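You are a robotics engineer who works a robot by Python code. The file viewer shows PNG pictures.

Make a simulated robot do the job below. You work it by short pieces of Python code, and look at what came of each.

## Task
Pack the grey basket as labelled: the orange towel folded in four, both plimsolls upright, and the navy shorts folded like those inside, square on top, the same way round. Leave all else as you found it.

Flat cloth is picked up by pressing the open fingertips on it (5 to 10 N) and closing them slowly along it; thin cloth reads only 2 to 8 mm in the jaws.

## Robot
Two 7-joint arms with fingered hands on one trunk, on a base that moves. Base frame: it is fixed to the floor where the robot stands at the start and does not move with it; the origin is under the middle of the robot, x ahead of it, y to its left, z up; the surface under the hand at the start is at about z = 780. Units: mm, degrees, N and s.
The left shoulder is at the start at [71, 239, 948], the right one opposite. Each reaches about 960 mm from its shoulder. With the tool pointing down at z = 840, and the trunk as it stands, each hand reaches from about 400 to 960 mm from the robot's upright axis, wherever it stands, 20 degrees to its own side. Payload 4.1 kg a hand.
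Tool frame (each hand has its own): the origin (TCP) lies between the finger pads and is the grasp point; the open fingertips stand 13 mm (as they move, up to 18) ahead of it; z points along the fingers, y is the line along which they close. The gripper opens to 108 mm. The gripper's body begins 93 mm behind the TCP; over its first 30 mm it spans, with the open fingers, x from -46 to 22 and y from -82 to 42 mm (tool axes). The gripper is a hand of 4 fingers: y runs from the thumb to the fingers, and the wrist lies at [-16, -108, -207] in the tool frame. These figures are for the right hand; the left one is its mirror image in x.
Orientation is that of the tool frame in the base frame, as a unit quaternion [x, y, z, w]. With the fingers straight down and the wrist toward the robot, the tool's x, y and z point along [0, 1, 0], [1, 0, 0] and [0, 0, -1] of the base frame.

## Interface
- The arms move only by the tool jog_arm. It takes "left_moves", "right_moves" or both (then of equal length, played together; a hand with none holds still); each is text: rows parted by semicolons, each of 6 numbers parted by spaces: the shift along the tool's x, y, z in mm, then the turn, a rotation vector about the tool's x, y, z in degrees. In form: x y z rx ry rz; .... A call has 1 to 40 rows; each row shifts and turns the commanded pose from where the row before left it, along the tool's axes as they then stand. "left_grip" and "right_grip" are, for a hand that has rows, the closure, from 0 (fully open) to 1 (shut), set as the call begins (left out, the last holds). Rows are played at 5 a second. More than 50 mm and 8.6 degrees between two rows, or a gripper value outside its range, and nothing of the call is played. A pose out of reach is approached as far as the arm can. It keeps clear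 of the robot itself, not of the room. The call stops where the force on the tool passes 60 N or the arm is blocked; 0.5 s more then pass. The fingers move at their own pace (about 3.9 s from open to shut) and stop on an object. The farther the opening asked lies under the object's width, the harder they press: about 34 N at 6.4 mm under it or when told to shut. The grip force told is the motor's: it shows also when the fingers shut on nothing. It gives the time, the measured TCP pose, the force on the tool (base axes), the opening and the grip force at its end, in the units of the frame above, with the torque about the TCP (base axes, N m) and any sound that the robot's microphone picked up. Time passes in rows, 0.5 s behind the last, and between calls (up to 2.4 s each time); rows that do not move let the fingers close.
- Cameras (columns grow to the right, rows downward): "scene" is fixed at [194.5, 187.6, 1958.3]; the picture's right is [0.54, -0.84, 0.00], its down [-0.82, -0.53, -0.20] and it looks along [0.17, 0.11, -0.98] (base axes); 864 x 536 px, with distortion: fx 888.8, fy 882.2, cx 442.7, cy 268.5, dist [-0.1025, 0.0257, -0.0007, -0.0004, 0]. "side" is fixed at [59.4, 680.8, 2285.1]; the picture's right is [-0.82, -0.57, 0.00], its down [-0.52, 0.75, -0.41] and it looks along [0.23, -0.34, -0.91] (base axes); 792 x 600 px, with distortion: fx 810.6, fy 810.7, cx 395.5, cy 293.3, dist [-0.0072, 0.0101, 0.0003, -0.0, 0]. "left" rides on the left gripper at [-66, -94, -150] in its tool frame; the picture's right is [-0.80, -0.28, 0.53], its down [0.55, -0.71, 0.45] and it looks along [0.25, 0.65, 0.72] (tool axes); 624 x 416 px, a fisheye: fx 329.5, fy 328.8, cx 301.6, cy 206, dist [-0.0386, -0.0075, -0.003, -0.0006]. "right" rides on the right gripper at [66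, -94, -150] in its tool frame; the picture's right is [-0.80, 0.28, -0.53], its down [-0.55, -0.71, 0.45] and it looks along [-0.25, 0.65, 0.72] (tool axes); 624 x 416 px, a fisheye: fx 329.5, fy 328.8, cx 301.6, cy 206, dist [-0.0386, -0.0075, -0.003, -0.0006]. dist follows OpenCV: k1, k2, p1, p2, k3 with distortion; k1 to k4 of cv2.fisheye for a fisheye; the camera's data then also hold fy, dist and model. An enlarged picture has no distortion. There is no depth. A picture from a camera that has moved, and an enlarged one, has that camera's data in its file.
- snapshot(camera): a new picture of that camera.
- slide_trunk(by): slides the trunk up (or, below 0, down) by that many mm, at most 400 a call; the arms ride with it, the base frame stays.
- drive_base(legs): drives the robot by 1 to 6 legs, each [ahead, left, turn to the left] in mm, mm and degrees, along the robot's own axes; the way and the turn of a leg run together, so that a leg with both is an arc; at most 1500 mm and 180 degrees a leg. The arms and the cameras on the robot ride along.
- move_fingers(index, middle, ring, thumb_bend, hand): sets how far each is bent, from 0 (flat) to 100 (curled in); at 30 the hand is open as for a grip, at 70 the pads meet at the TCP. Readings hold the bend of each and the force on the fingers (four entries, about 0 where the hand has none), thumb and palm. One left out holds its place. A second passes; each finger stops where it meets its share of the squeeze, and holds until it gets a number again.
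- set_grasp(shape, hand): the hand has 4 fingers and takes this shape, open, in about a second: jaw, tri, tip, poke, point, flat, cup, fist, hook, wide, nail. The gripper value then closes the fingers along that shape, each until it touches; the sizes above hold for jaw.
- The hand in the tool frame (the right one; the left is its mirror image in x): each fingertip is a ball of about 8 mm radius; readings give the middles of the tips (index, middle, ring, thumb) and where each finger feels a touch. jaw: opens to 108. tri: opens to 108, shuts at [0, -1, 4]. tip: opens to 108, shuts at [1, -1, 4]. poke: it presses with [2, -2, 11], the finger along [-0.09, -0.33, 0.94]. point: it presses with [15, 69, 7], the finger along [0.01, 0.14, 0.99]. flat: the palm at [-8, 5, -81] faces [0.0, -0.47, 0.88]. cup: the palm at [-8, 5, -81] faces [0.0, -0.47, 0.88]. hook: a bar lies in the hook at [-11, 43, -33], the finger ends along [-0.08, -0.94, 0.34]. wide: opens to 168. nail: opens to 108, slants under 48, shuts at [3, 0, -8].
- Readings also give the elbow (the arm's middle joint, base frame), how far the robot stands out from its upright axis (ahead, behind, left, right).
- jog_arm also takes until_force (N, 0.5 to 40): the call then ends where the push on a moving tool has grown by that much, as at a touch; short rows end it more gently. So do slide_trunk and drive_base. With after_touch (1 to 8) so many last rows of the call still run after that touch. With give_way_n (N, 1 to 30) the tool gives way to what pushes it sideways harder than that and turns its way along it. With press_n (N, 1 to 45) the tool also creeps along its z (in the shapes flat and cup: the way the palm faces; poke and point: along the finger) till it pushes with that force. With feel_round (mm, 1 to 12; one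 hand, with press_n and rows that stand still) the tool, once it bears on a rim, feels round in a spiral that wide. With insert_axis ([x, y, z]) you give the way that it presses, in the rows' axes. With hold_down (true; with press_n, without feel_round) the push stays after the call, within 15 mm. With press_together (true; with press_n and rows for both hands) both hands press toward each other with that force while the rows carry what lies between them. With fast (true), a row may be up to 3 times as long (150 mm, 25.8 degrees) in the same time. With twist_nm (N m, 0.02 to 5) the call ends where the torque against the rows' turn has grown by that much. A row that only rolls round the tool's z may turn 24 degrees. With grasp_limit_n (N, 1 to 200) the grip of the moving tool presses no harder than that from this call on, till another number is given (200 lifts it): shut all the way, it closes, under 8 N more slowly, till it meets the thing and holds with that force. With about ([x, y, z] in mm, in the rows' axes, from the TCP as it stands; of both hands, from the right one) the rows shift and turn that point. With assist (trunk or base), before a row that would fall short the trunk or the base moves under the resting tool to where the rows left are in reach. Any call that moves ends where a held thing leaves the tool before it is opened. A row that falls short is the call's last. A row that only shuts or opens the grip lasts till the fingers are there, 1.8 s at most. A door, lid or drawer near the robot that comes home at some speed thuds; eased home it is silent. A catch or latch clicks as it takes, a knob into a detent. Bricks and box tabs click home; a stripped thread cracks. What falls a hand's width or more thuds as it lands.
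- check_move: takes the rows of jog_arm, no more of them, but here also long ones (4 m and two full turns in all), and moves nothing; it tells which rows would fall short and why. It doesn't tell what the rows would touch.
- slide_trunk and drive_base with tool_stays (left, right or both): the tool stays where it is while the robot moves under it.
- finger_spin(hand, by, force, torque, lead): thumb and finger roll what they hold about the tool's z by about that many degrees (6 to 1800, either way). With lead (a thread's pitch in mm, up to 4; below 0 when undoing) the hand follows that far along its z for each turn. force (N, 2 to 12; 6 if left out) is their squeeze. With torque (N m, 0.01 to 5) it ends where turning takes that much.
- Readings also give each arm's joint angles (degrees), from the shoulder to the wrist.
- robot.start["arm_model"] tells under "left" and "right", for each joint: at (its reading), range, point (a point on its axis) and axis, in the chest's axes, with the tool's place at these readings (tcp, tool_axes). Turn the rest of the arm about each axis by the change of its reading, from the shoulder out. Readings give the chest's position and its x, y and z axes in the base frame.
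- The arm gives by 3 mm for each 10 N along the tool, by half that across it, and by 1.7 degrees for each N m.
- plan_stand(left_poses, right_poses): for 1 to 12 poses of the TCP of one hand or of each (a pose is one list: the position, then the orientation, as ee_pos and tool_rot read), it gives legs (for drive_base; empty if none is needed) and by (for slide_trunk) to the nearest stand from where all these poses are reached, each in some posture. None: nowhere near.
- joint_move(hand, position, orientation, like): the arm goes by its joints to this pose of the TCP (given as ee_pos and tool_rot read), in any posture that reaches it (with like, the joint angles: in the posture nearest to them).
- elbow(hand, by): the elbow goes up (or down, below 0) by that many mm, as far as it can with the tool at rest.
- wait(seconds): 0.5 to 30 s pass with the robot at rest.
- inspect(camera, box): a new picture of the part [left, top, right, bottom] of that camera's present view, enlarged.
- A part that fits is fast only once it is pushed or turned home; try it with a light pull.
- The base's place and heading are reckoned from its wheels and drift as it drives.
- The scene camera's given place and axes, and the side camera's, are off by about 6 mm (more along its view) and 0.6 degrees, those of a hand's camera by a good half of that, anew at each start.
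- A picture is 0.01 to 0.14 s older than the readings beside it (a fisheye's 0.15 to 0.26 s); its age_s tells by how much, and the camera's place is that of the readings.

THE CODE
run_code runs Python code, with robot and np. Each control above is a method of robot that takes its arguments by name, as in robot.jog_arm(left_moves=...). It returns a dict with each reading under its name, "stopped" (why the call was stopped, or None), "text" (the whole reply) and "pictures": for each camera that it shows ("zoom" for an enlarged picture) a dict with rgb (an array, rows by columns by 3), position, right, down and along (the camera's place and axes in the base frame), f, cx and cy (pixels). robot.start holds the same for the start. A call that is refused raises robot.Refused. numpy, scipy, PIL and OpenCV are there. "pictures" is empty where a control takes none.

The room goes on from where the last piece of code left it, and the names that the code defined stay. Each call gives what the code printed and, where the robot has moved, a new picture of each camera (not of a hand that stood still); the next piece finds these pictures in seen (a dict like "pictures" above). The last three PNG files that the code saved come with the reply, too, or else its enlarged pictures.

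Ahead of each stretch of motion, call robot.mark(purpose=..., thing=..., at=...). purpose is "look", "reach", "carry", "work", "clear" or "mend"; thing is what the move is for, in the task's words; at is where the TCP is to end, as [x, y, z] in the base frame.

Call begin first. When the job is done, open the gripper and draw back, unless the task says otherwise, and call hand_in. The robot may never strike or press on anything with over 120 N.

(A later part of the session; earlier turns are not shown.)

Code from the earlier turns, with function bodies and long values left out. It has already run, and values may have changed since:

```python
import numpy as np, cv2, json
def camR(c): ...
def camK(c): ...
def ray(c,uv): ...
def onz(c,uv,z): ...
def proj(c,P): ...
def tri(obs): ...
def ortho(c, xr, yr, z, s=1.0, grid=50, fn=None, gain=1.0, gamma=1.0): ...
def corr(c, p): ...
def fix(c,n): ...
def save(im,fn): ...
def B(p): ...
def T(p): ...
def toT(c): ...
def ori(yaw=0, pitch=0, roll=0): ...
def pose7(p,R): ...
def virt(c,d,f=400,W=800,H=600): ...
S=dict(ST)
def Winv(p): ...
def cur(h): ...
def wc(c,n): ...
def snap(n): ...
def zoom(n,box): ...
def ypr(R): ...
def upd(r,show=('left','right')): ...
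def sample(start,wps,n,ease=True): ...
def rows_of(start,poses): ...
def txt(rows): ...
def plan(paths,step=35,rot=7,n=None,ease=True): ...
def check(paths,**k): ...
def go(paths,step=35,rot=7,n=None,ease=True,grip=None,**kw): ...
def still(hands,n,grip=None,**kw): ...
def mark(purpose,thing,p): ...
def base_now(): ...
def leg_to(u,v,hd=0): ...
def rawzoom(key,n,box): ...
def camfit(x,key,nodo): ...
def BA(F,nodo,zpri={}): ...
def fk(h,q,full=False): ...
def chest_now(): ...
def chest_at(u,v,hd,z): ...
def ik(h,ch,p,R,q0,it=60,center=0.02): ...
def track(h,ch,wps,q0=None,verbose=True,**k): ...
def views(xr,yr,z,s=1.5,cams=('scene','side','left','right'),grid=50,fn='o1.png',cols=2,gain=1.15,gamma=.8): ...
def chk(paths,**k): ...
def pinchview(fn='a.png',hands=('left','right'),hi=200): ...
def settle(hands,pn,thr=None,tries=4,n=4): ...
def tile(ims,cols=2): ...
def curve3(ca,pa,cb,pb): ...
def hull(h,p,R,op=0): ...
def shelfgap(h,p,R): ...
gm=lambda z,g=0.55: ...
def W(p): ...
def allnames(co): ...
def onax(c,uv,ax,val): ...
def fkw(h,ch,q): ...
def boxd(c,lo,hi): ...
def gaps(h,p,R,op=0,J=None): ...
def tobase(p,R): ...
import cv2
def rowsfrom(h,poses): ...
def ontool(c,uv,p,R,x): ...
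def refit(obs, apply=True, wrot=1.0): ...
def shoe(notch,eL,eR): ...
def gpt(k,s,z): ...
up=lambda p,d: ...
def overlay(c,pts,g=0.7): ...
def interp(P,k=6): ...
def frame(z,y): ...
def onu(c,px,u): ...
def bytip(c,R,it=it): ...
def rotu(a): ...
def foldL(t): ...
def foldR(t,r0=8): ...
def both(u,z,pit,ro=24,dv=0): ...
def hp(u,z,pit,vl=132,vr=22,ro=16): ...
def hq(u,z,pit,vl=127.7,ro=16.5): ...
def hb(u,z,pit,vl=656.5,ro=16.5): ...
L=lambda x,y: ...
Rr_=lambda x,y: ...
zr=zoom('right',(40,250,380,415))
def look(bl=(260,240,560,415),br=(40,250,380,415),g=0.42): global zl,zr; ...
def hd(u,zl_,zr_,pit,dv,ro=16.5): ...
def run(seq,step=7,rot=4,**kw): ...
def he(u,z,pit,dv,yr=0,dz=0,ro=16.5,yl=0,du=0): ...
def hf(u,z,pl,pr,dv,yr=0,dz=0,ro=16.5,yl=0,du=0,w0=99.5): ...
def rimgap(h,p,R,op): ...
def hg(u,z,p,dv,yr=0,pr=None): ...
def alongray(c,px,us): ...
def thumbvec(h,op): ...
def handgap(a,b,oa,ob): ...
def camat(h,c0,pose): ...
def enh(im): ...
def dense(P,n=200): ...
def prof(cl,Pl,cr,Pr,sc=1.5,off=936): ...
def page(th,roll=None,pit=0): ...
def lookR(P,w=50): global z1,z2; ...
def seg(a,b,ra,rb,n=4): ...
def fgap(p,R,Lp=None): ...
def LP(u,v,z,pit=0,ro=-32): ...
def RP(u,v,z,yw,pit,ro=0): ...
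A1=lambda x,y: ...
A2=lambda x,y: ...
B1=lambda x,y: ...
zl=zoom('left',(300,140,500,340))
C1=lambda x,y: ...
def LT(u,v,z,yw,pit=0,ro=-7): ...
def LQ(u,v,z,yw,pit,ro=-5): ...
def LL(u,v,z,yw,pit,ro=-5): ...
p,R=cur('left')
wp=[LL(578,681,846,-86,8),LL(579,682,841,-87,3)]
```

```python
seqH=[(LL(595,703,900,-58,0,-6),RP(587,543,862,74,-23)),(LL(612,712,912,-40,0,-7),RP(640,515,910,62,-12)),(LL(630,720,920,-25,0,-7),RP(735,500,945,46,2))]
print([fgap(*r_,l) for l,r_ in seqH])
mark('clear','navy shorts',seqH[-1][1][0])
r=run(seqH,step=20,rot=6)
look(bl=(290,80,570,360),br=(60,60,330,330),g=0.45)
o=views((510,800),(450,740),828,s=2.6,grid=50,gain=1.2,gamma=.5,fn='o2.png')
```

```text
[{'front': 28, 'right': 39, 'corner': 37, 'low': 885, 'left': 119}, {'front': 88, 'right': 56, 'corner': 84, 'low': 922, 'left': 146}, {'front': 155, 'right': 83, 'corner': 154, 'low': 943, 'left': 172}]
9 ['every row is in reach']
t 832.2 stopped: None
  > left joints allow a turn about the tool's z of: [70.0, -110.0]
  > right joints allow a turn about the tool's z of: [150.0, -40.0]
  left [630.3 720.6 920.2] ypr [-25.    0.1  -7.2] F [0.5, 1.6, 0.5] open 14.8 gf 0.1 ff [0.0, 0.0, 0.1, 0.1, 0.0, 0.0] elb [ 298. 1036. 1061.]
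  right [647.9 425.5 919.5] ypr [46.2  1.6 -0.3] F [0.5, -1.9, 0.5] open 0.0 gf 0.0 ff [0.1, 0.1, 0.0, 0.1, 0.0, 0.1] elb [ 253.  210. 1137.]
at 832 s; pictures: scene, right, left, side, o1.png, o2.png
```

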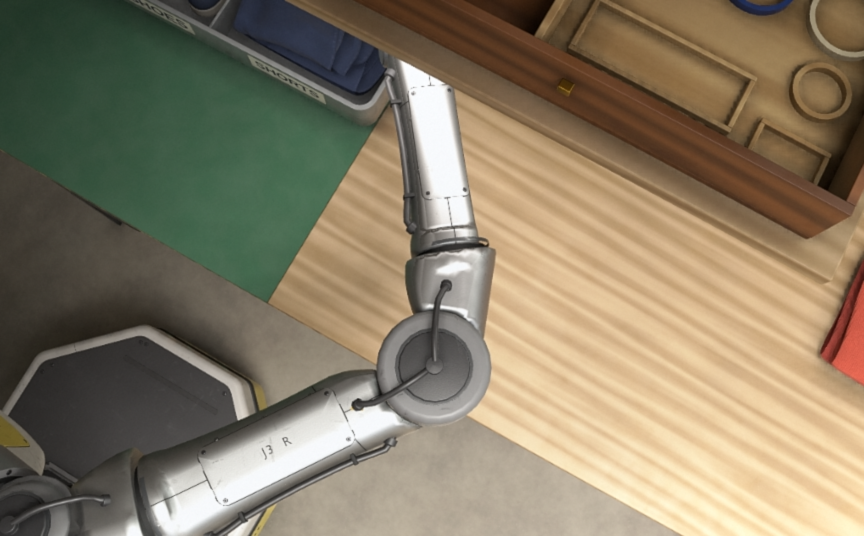

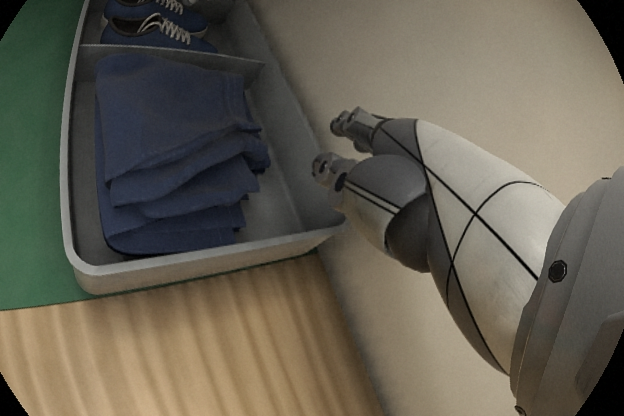

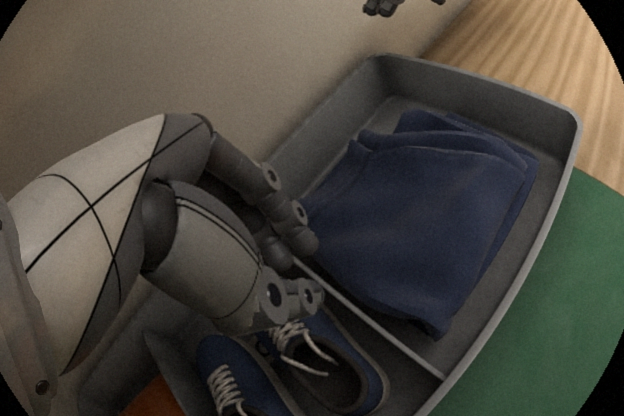

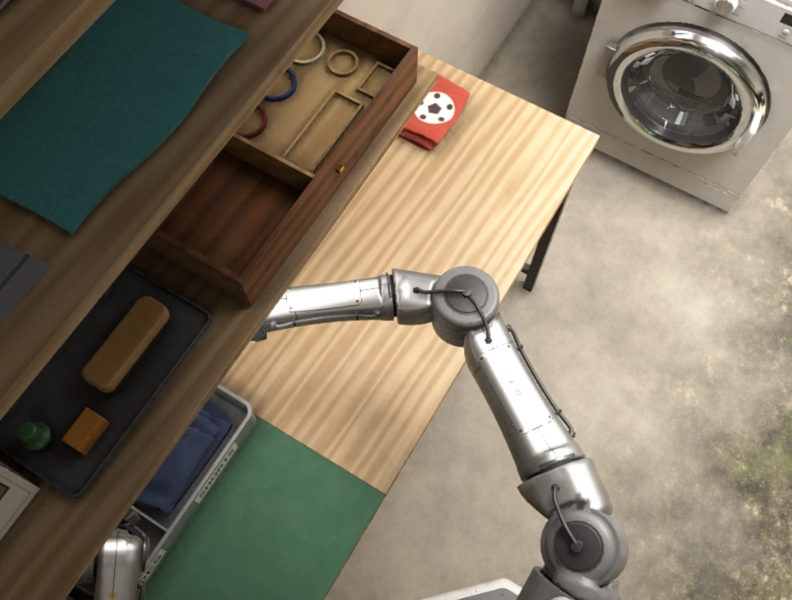

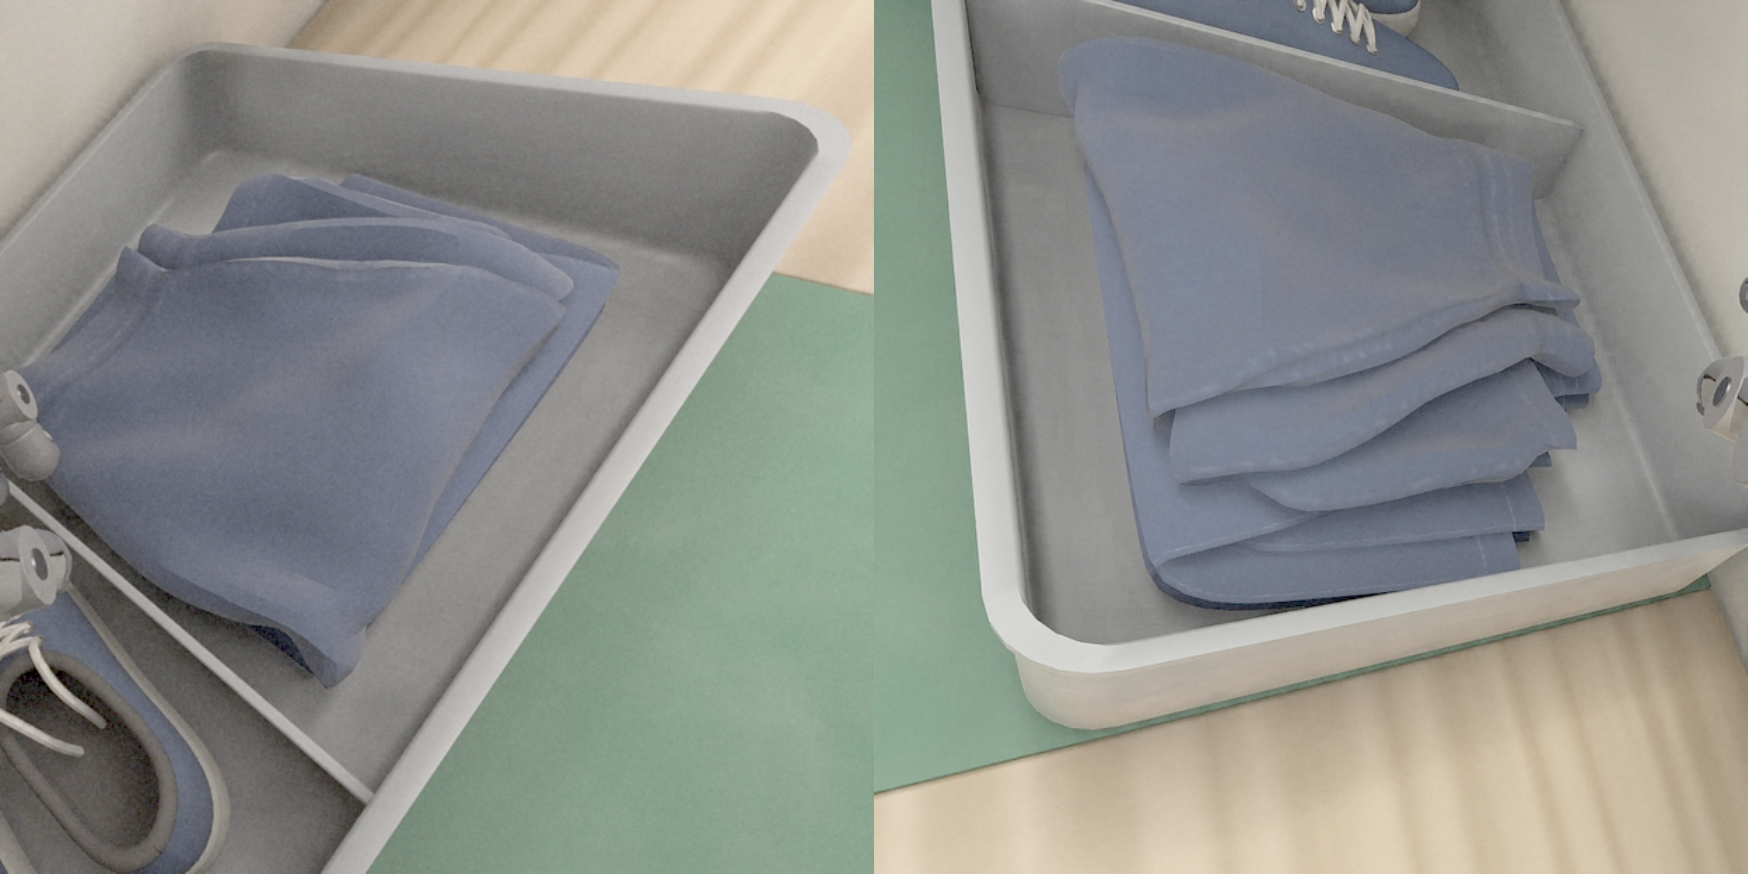

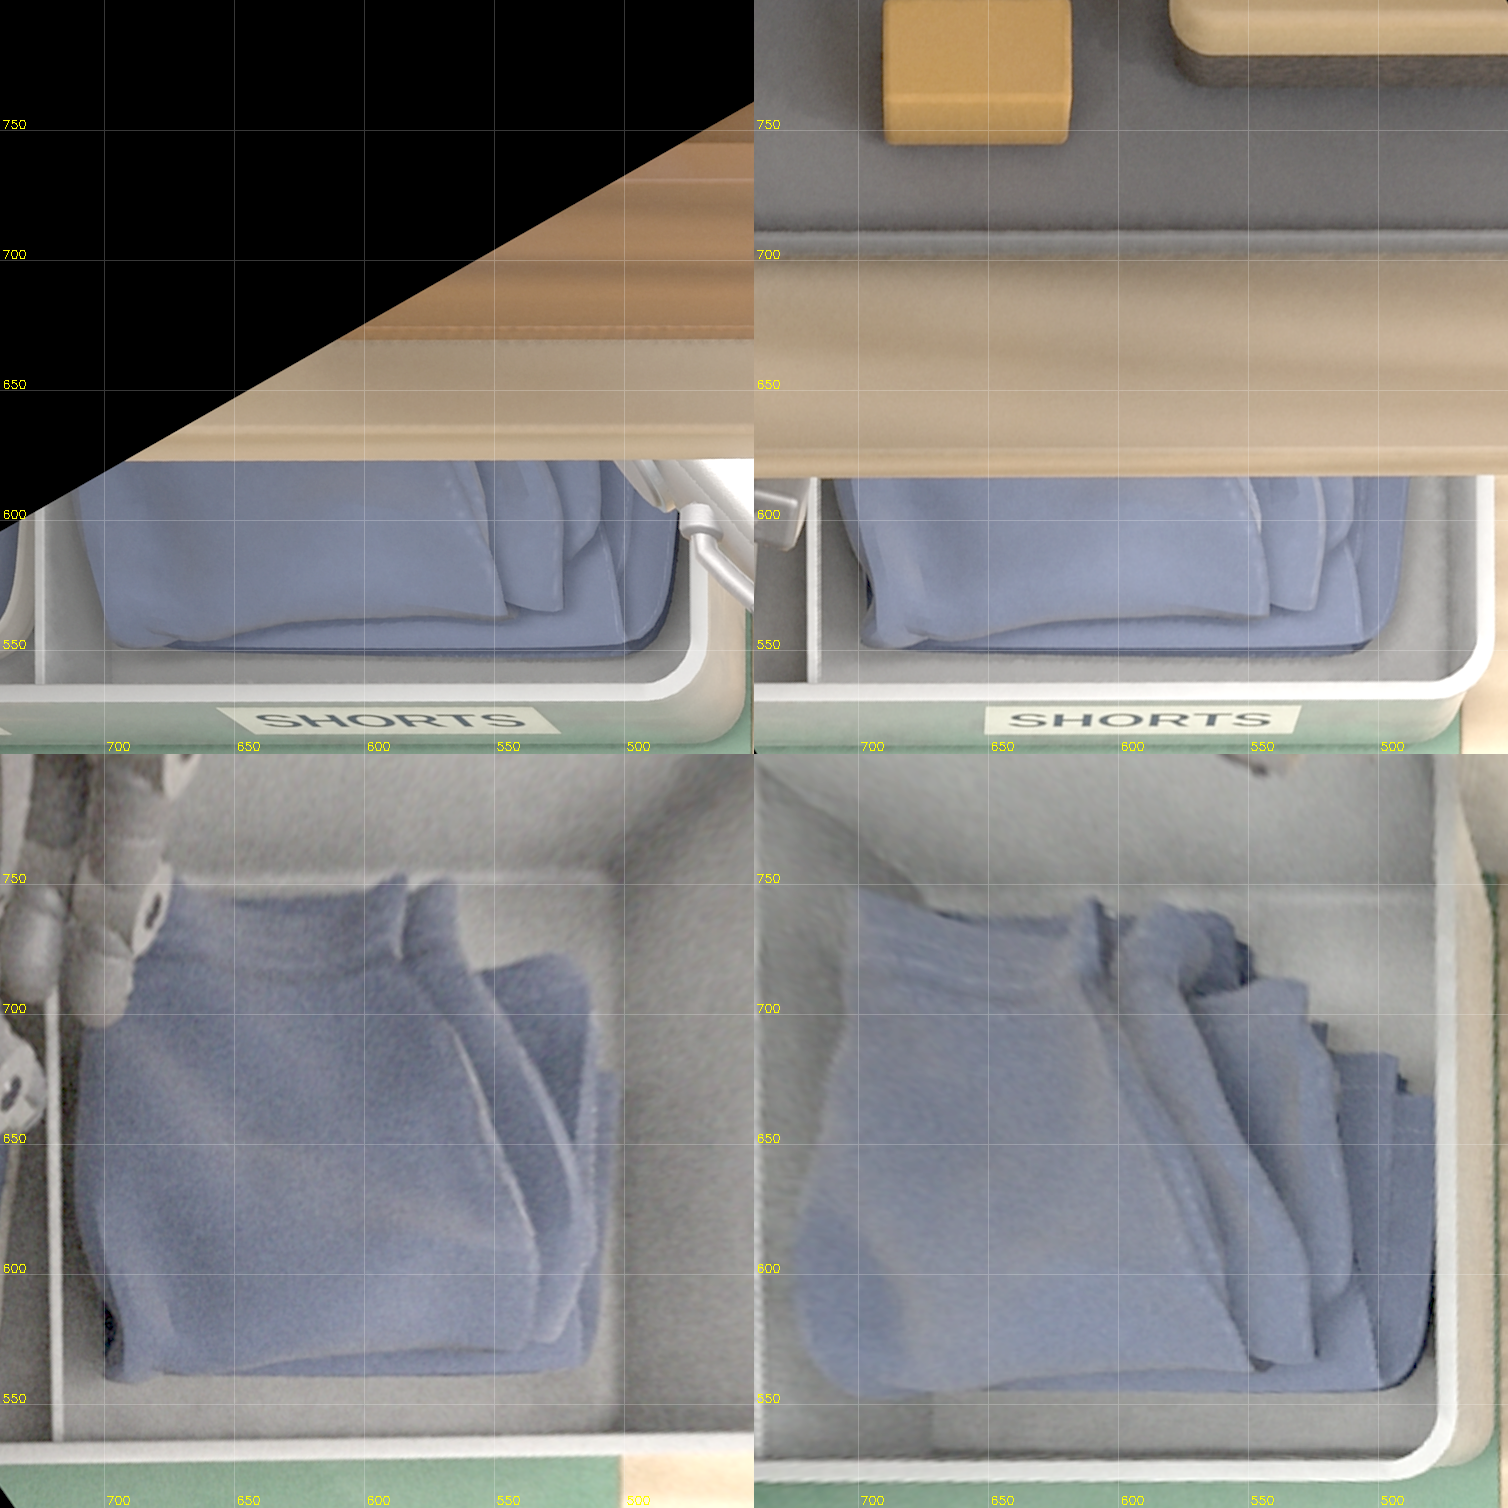

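```python
print(cur('left')); print(cur('right'))
```

```text
(array([630.3, 720.6, 920.2]), array([[ 0.4,  0.9, -0.1],
       [ 0.9, -0.4, -0.1],
       [-0.1,  0. , -1. ]]))
(array([647.9, 425.5, 919.5]), array([[-0.7,  0.7,  0. ],
       [ 0.7,  0.7,  0. ],
       [-0. ,  0. , -1. ]]))
at 832 s; pictures: none, as the robot has not moved
```

```python
o=views((480,820),(430,1100),815,s=1.3,cams=('scene','side'))
PP={'left':[LL(600,740,950,-20,0,-5),LL(420,830,975,0,0,0)],'right':[(np.array((610,430,950.)),ori(40,2,0)),(np.array((420,470,975.)),ori(10,0,0))]}
chk(PP,step=30,rot=6)
print(S['right_opening'],S['left_opening'])
```

```text
11 rows: ['every row is in reach']
0.0 14.8
at 832 s; pictures: scene, side, o1.png
```

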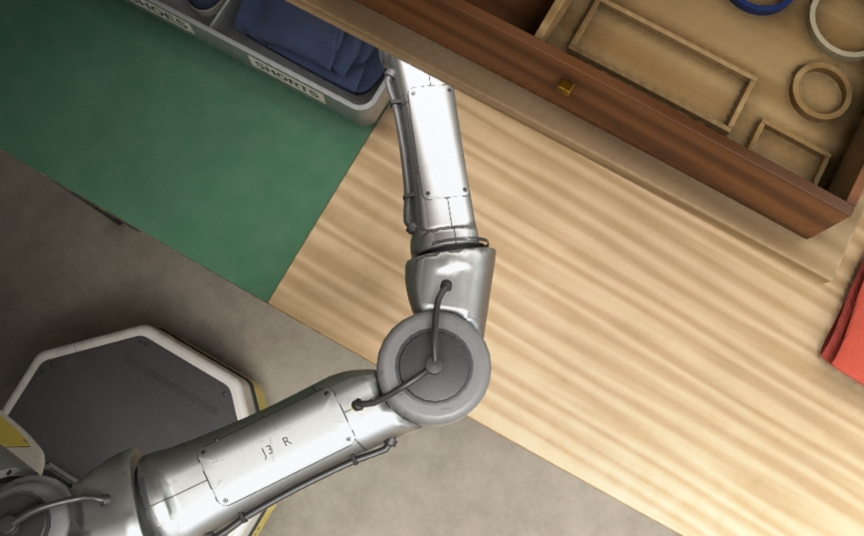

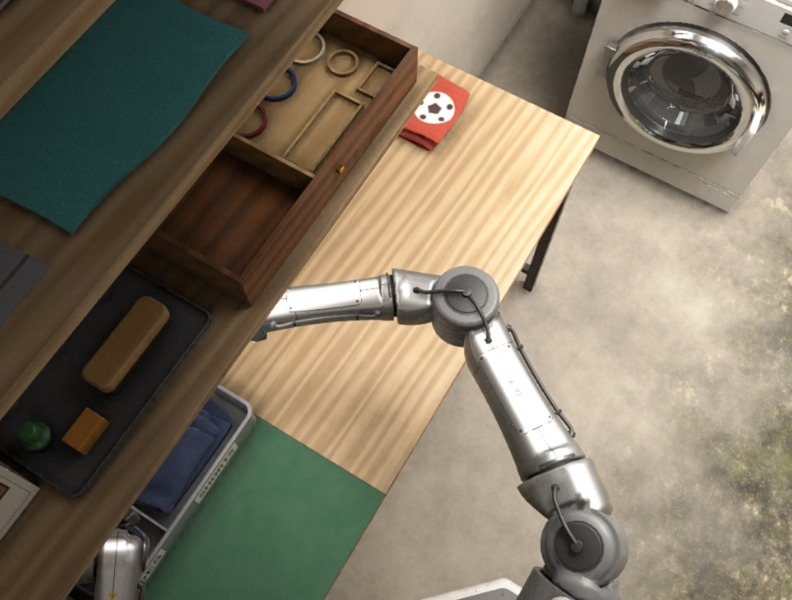

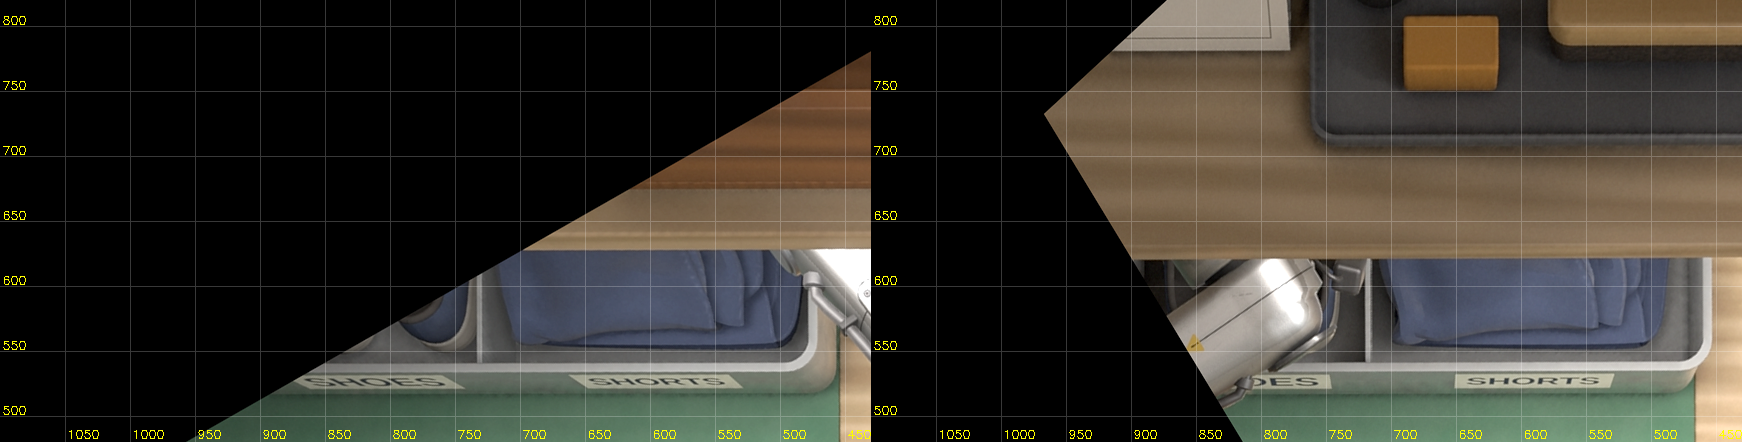

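```python
mark('clear','grey basket',(420,470,975))
upd(robot.set_grasp(shape='jaw',hand='right'))
go(PP,step=30,rot=6,grip={'left':0,'right':0})
```

```text
t 833.1 stopped: None
  left [630.1 720.2 920. ] ypr [-25.1   0.1  -7.1] F [0.3, 1.6, 0.7] open 14.8 gf 0.0 ff [0.0, 0.1, 0.0, 0.1, 0.0, 0.0] elb [ 298. 1036. 1061.]
  right [647.7 425.1 919.3] ypr [46.3  1.6 -0.4] F [0.9, -1.1, -0.1] open 104.2 gf 0.1 ff [0.1, 0.0, 0.1, 0.0, 0.1, 0.0] elb [ 253.  210. 1137.]
t 835.8 stopped: None
  > left joints allow a turn about the tool's z of: [250.0, -80.0]
  > right joints allow a turn about the tool's z of: [100.0, -240.0]
  left [419.3 830.8 975.9] ypr [0.  0.1 0.1] F [1.3, 1.8, 1.2] open 106.1 gf 0.0 ff [0.1, 0.0, 0.0, 0.0, 0.1, 0.0] elb [ 224. 1164. 1084.]
  right [420.6 471.8 975.6] ypr [ 9.6  0.2 -0. ] F [-1.1, -2.2, 0.0] open 103.6 gf 0.0 ff [0.0, 0.0, 0.1, 0.0, 0.0, 0.0] elb [ 167.  127. 1184.]
at 836 s; pictures: scene, right, left, side
```

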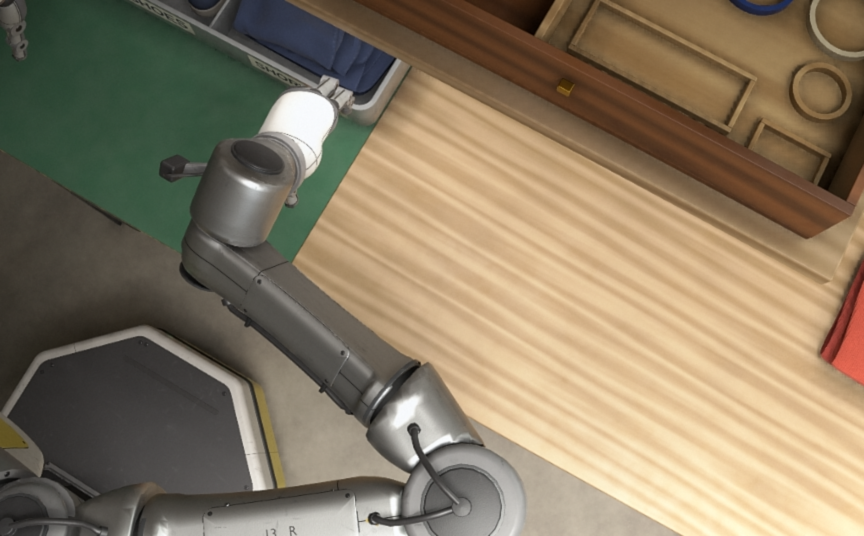

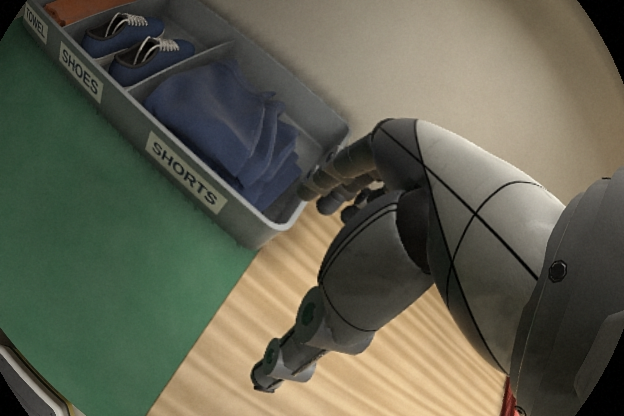

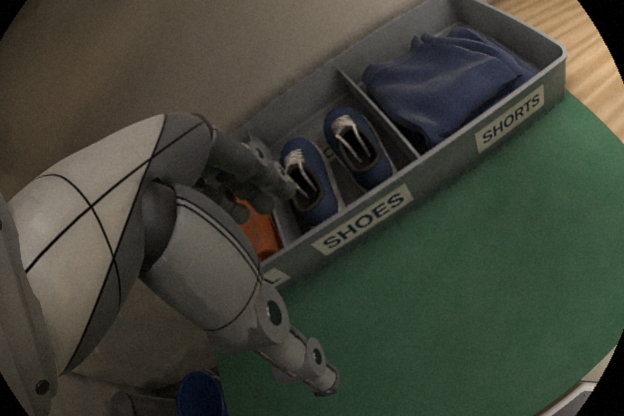

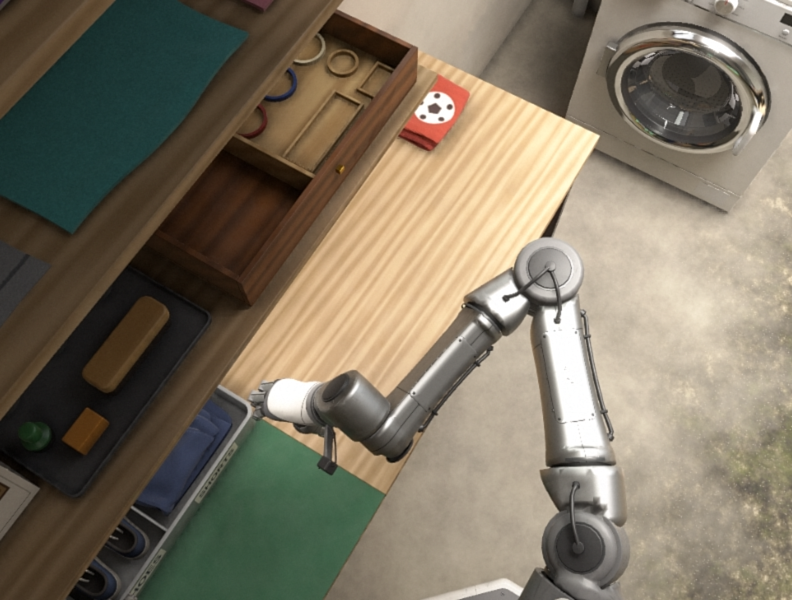

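```python
zl=zoom('left',(220,0,580,270)); zr=zoom('right',(20,0,360,250))
save(tile([gm(zl,0.55),gm(zr,0.6)]),'o1.png')
st=robot.start['pictures']
import PIL.Image as PI
a=np.hstack([st['side']['rgb'],snap('side')['rgb']]); PI.fromarray(a).save('o2.png')
a=np.hstack([st['scene']['rgb'],snap('scene')['rgb']]); PI.fromarray(a).save('o3.png')
```

```text
at 836 s; pictures: o1.png, o2.png, o3.png
```

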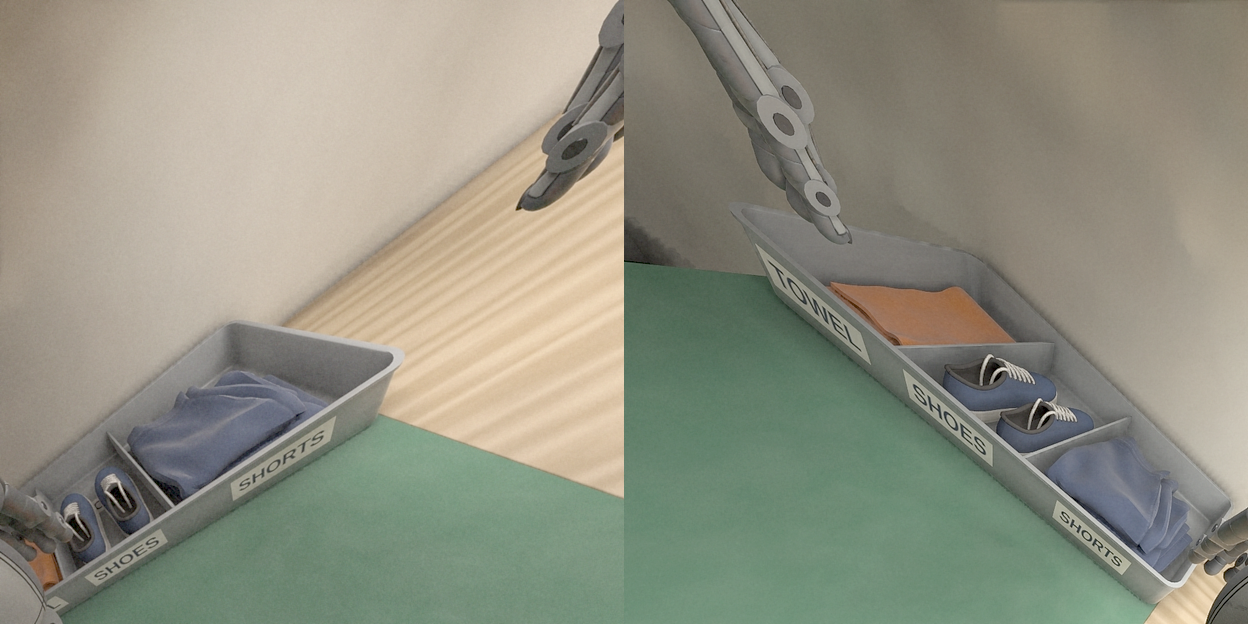

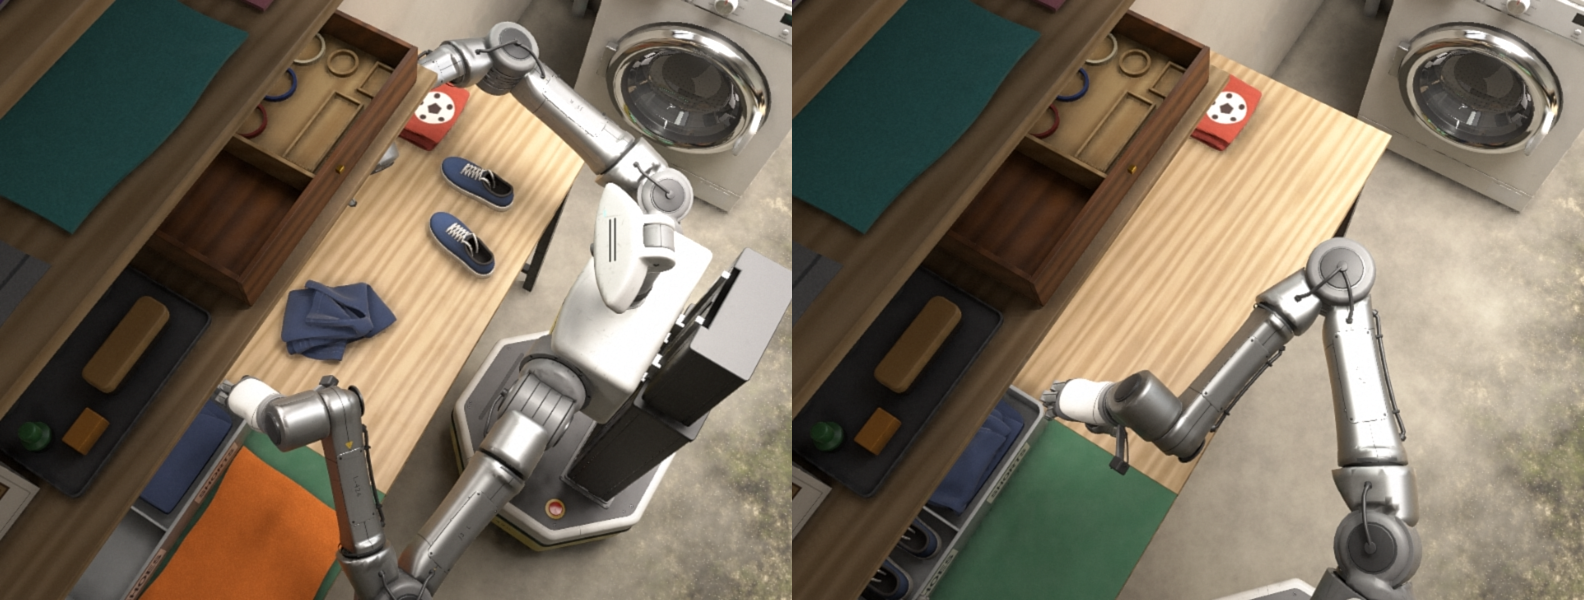

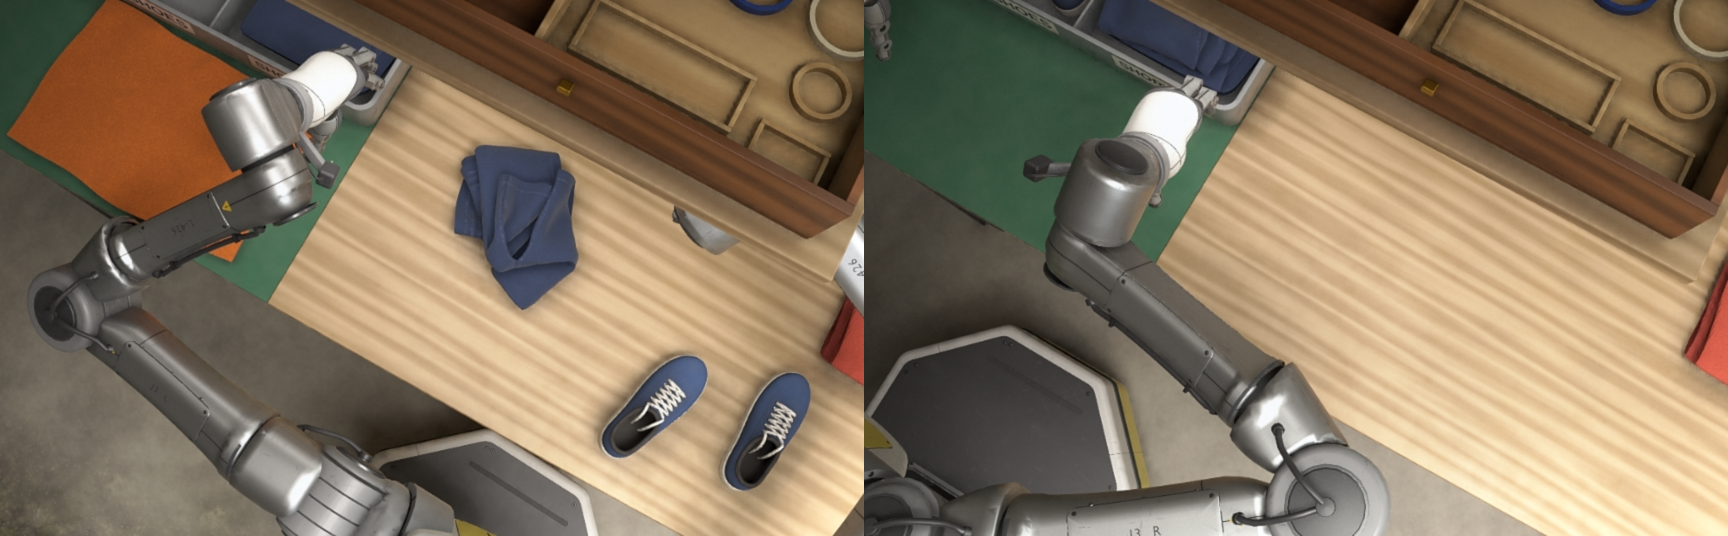

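```python
a=zoom('left',(350,15,550,160)); b=zoom('right',(135,50,315,220))
save(tile([cv2.resize(gm(a,0.5),None,fx=1.3,fy=1.3),cv2.resize(gm(b,0.5),None,fx=1.3,fy=1.3)]),'o1.png')
save(np.hstack([ortho(c,(520,800),(450,740),825,s=2.5,grid=50,gain=1.3,gamma=.6) for c in (a,b)]),'o2.png')
```

```text
at 836 s; pictures: o1.png, o2.png
```

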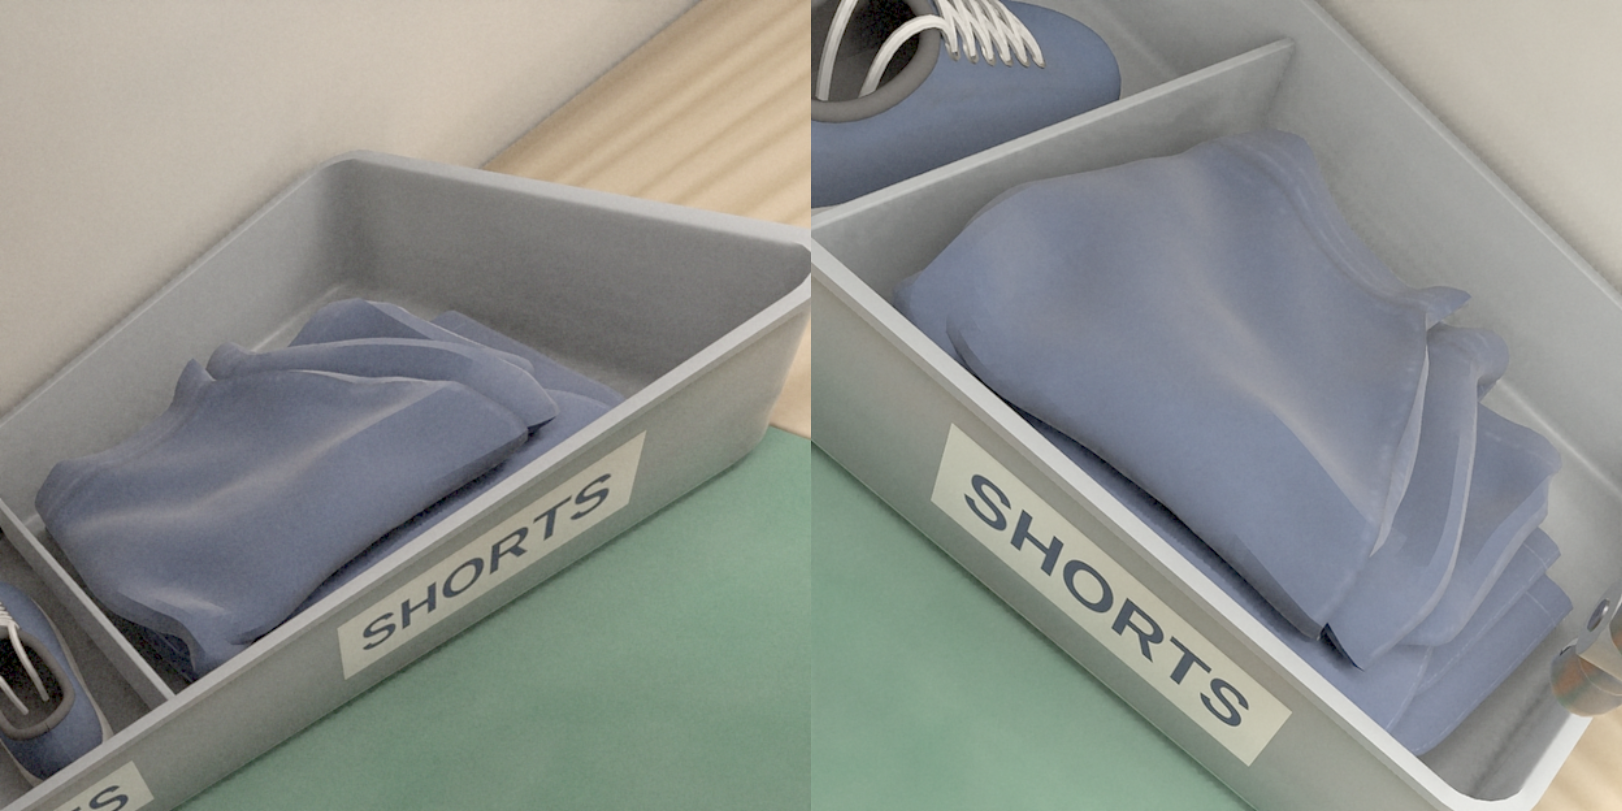

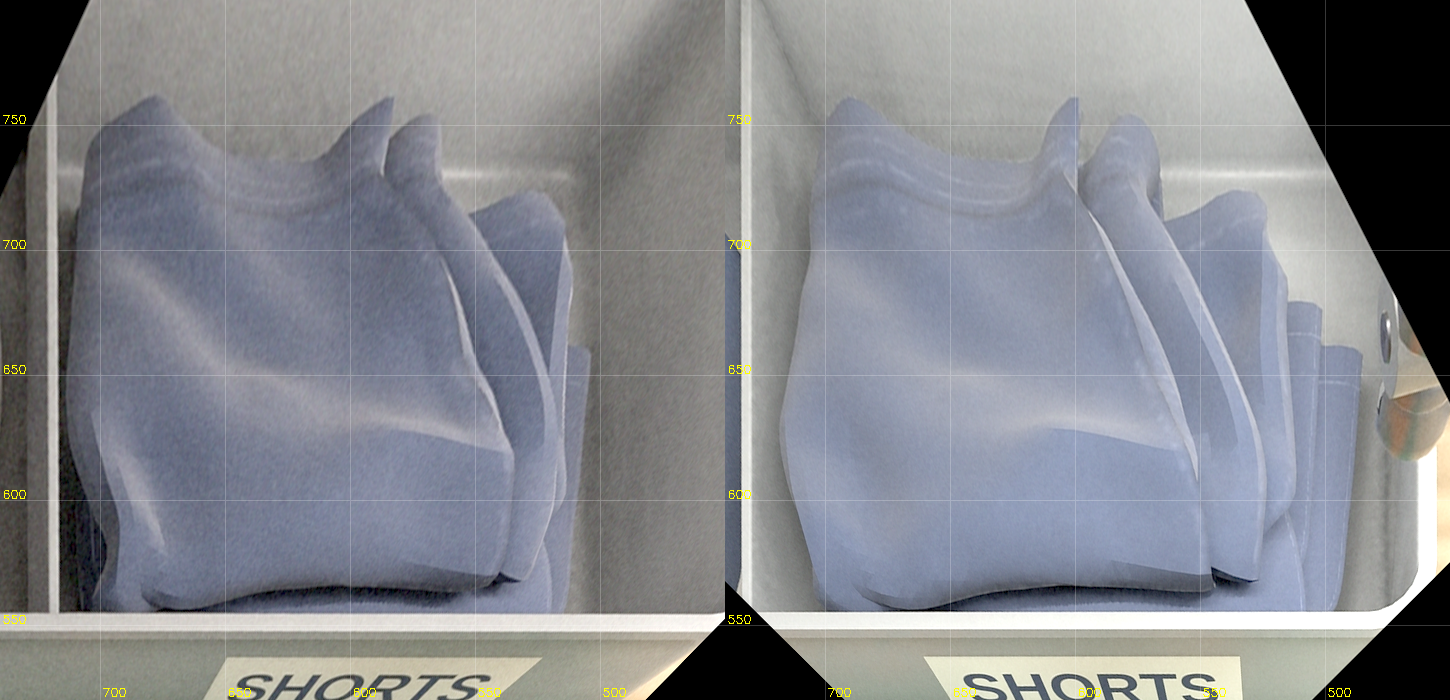

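Request:
hand_in()

```text
Handed in.
```

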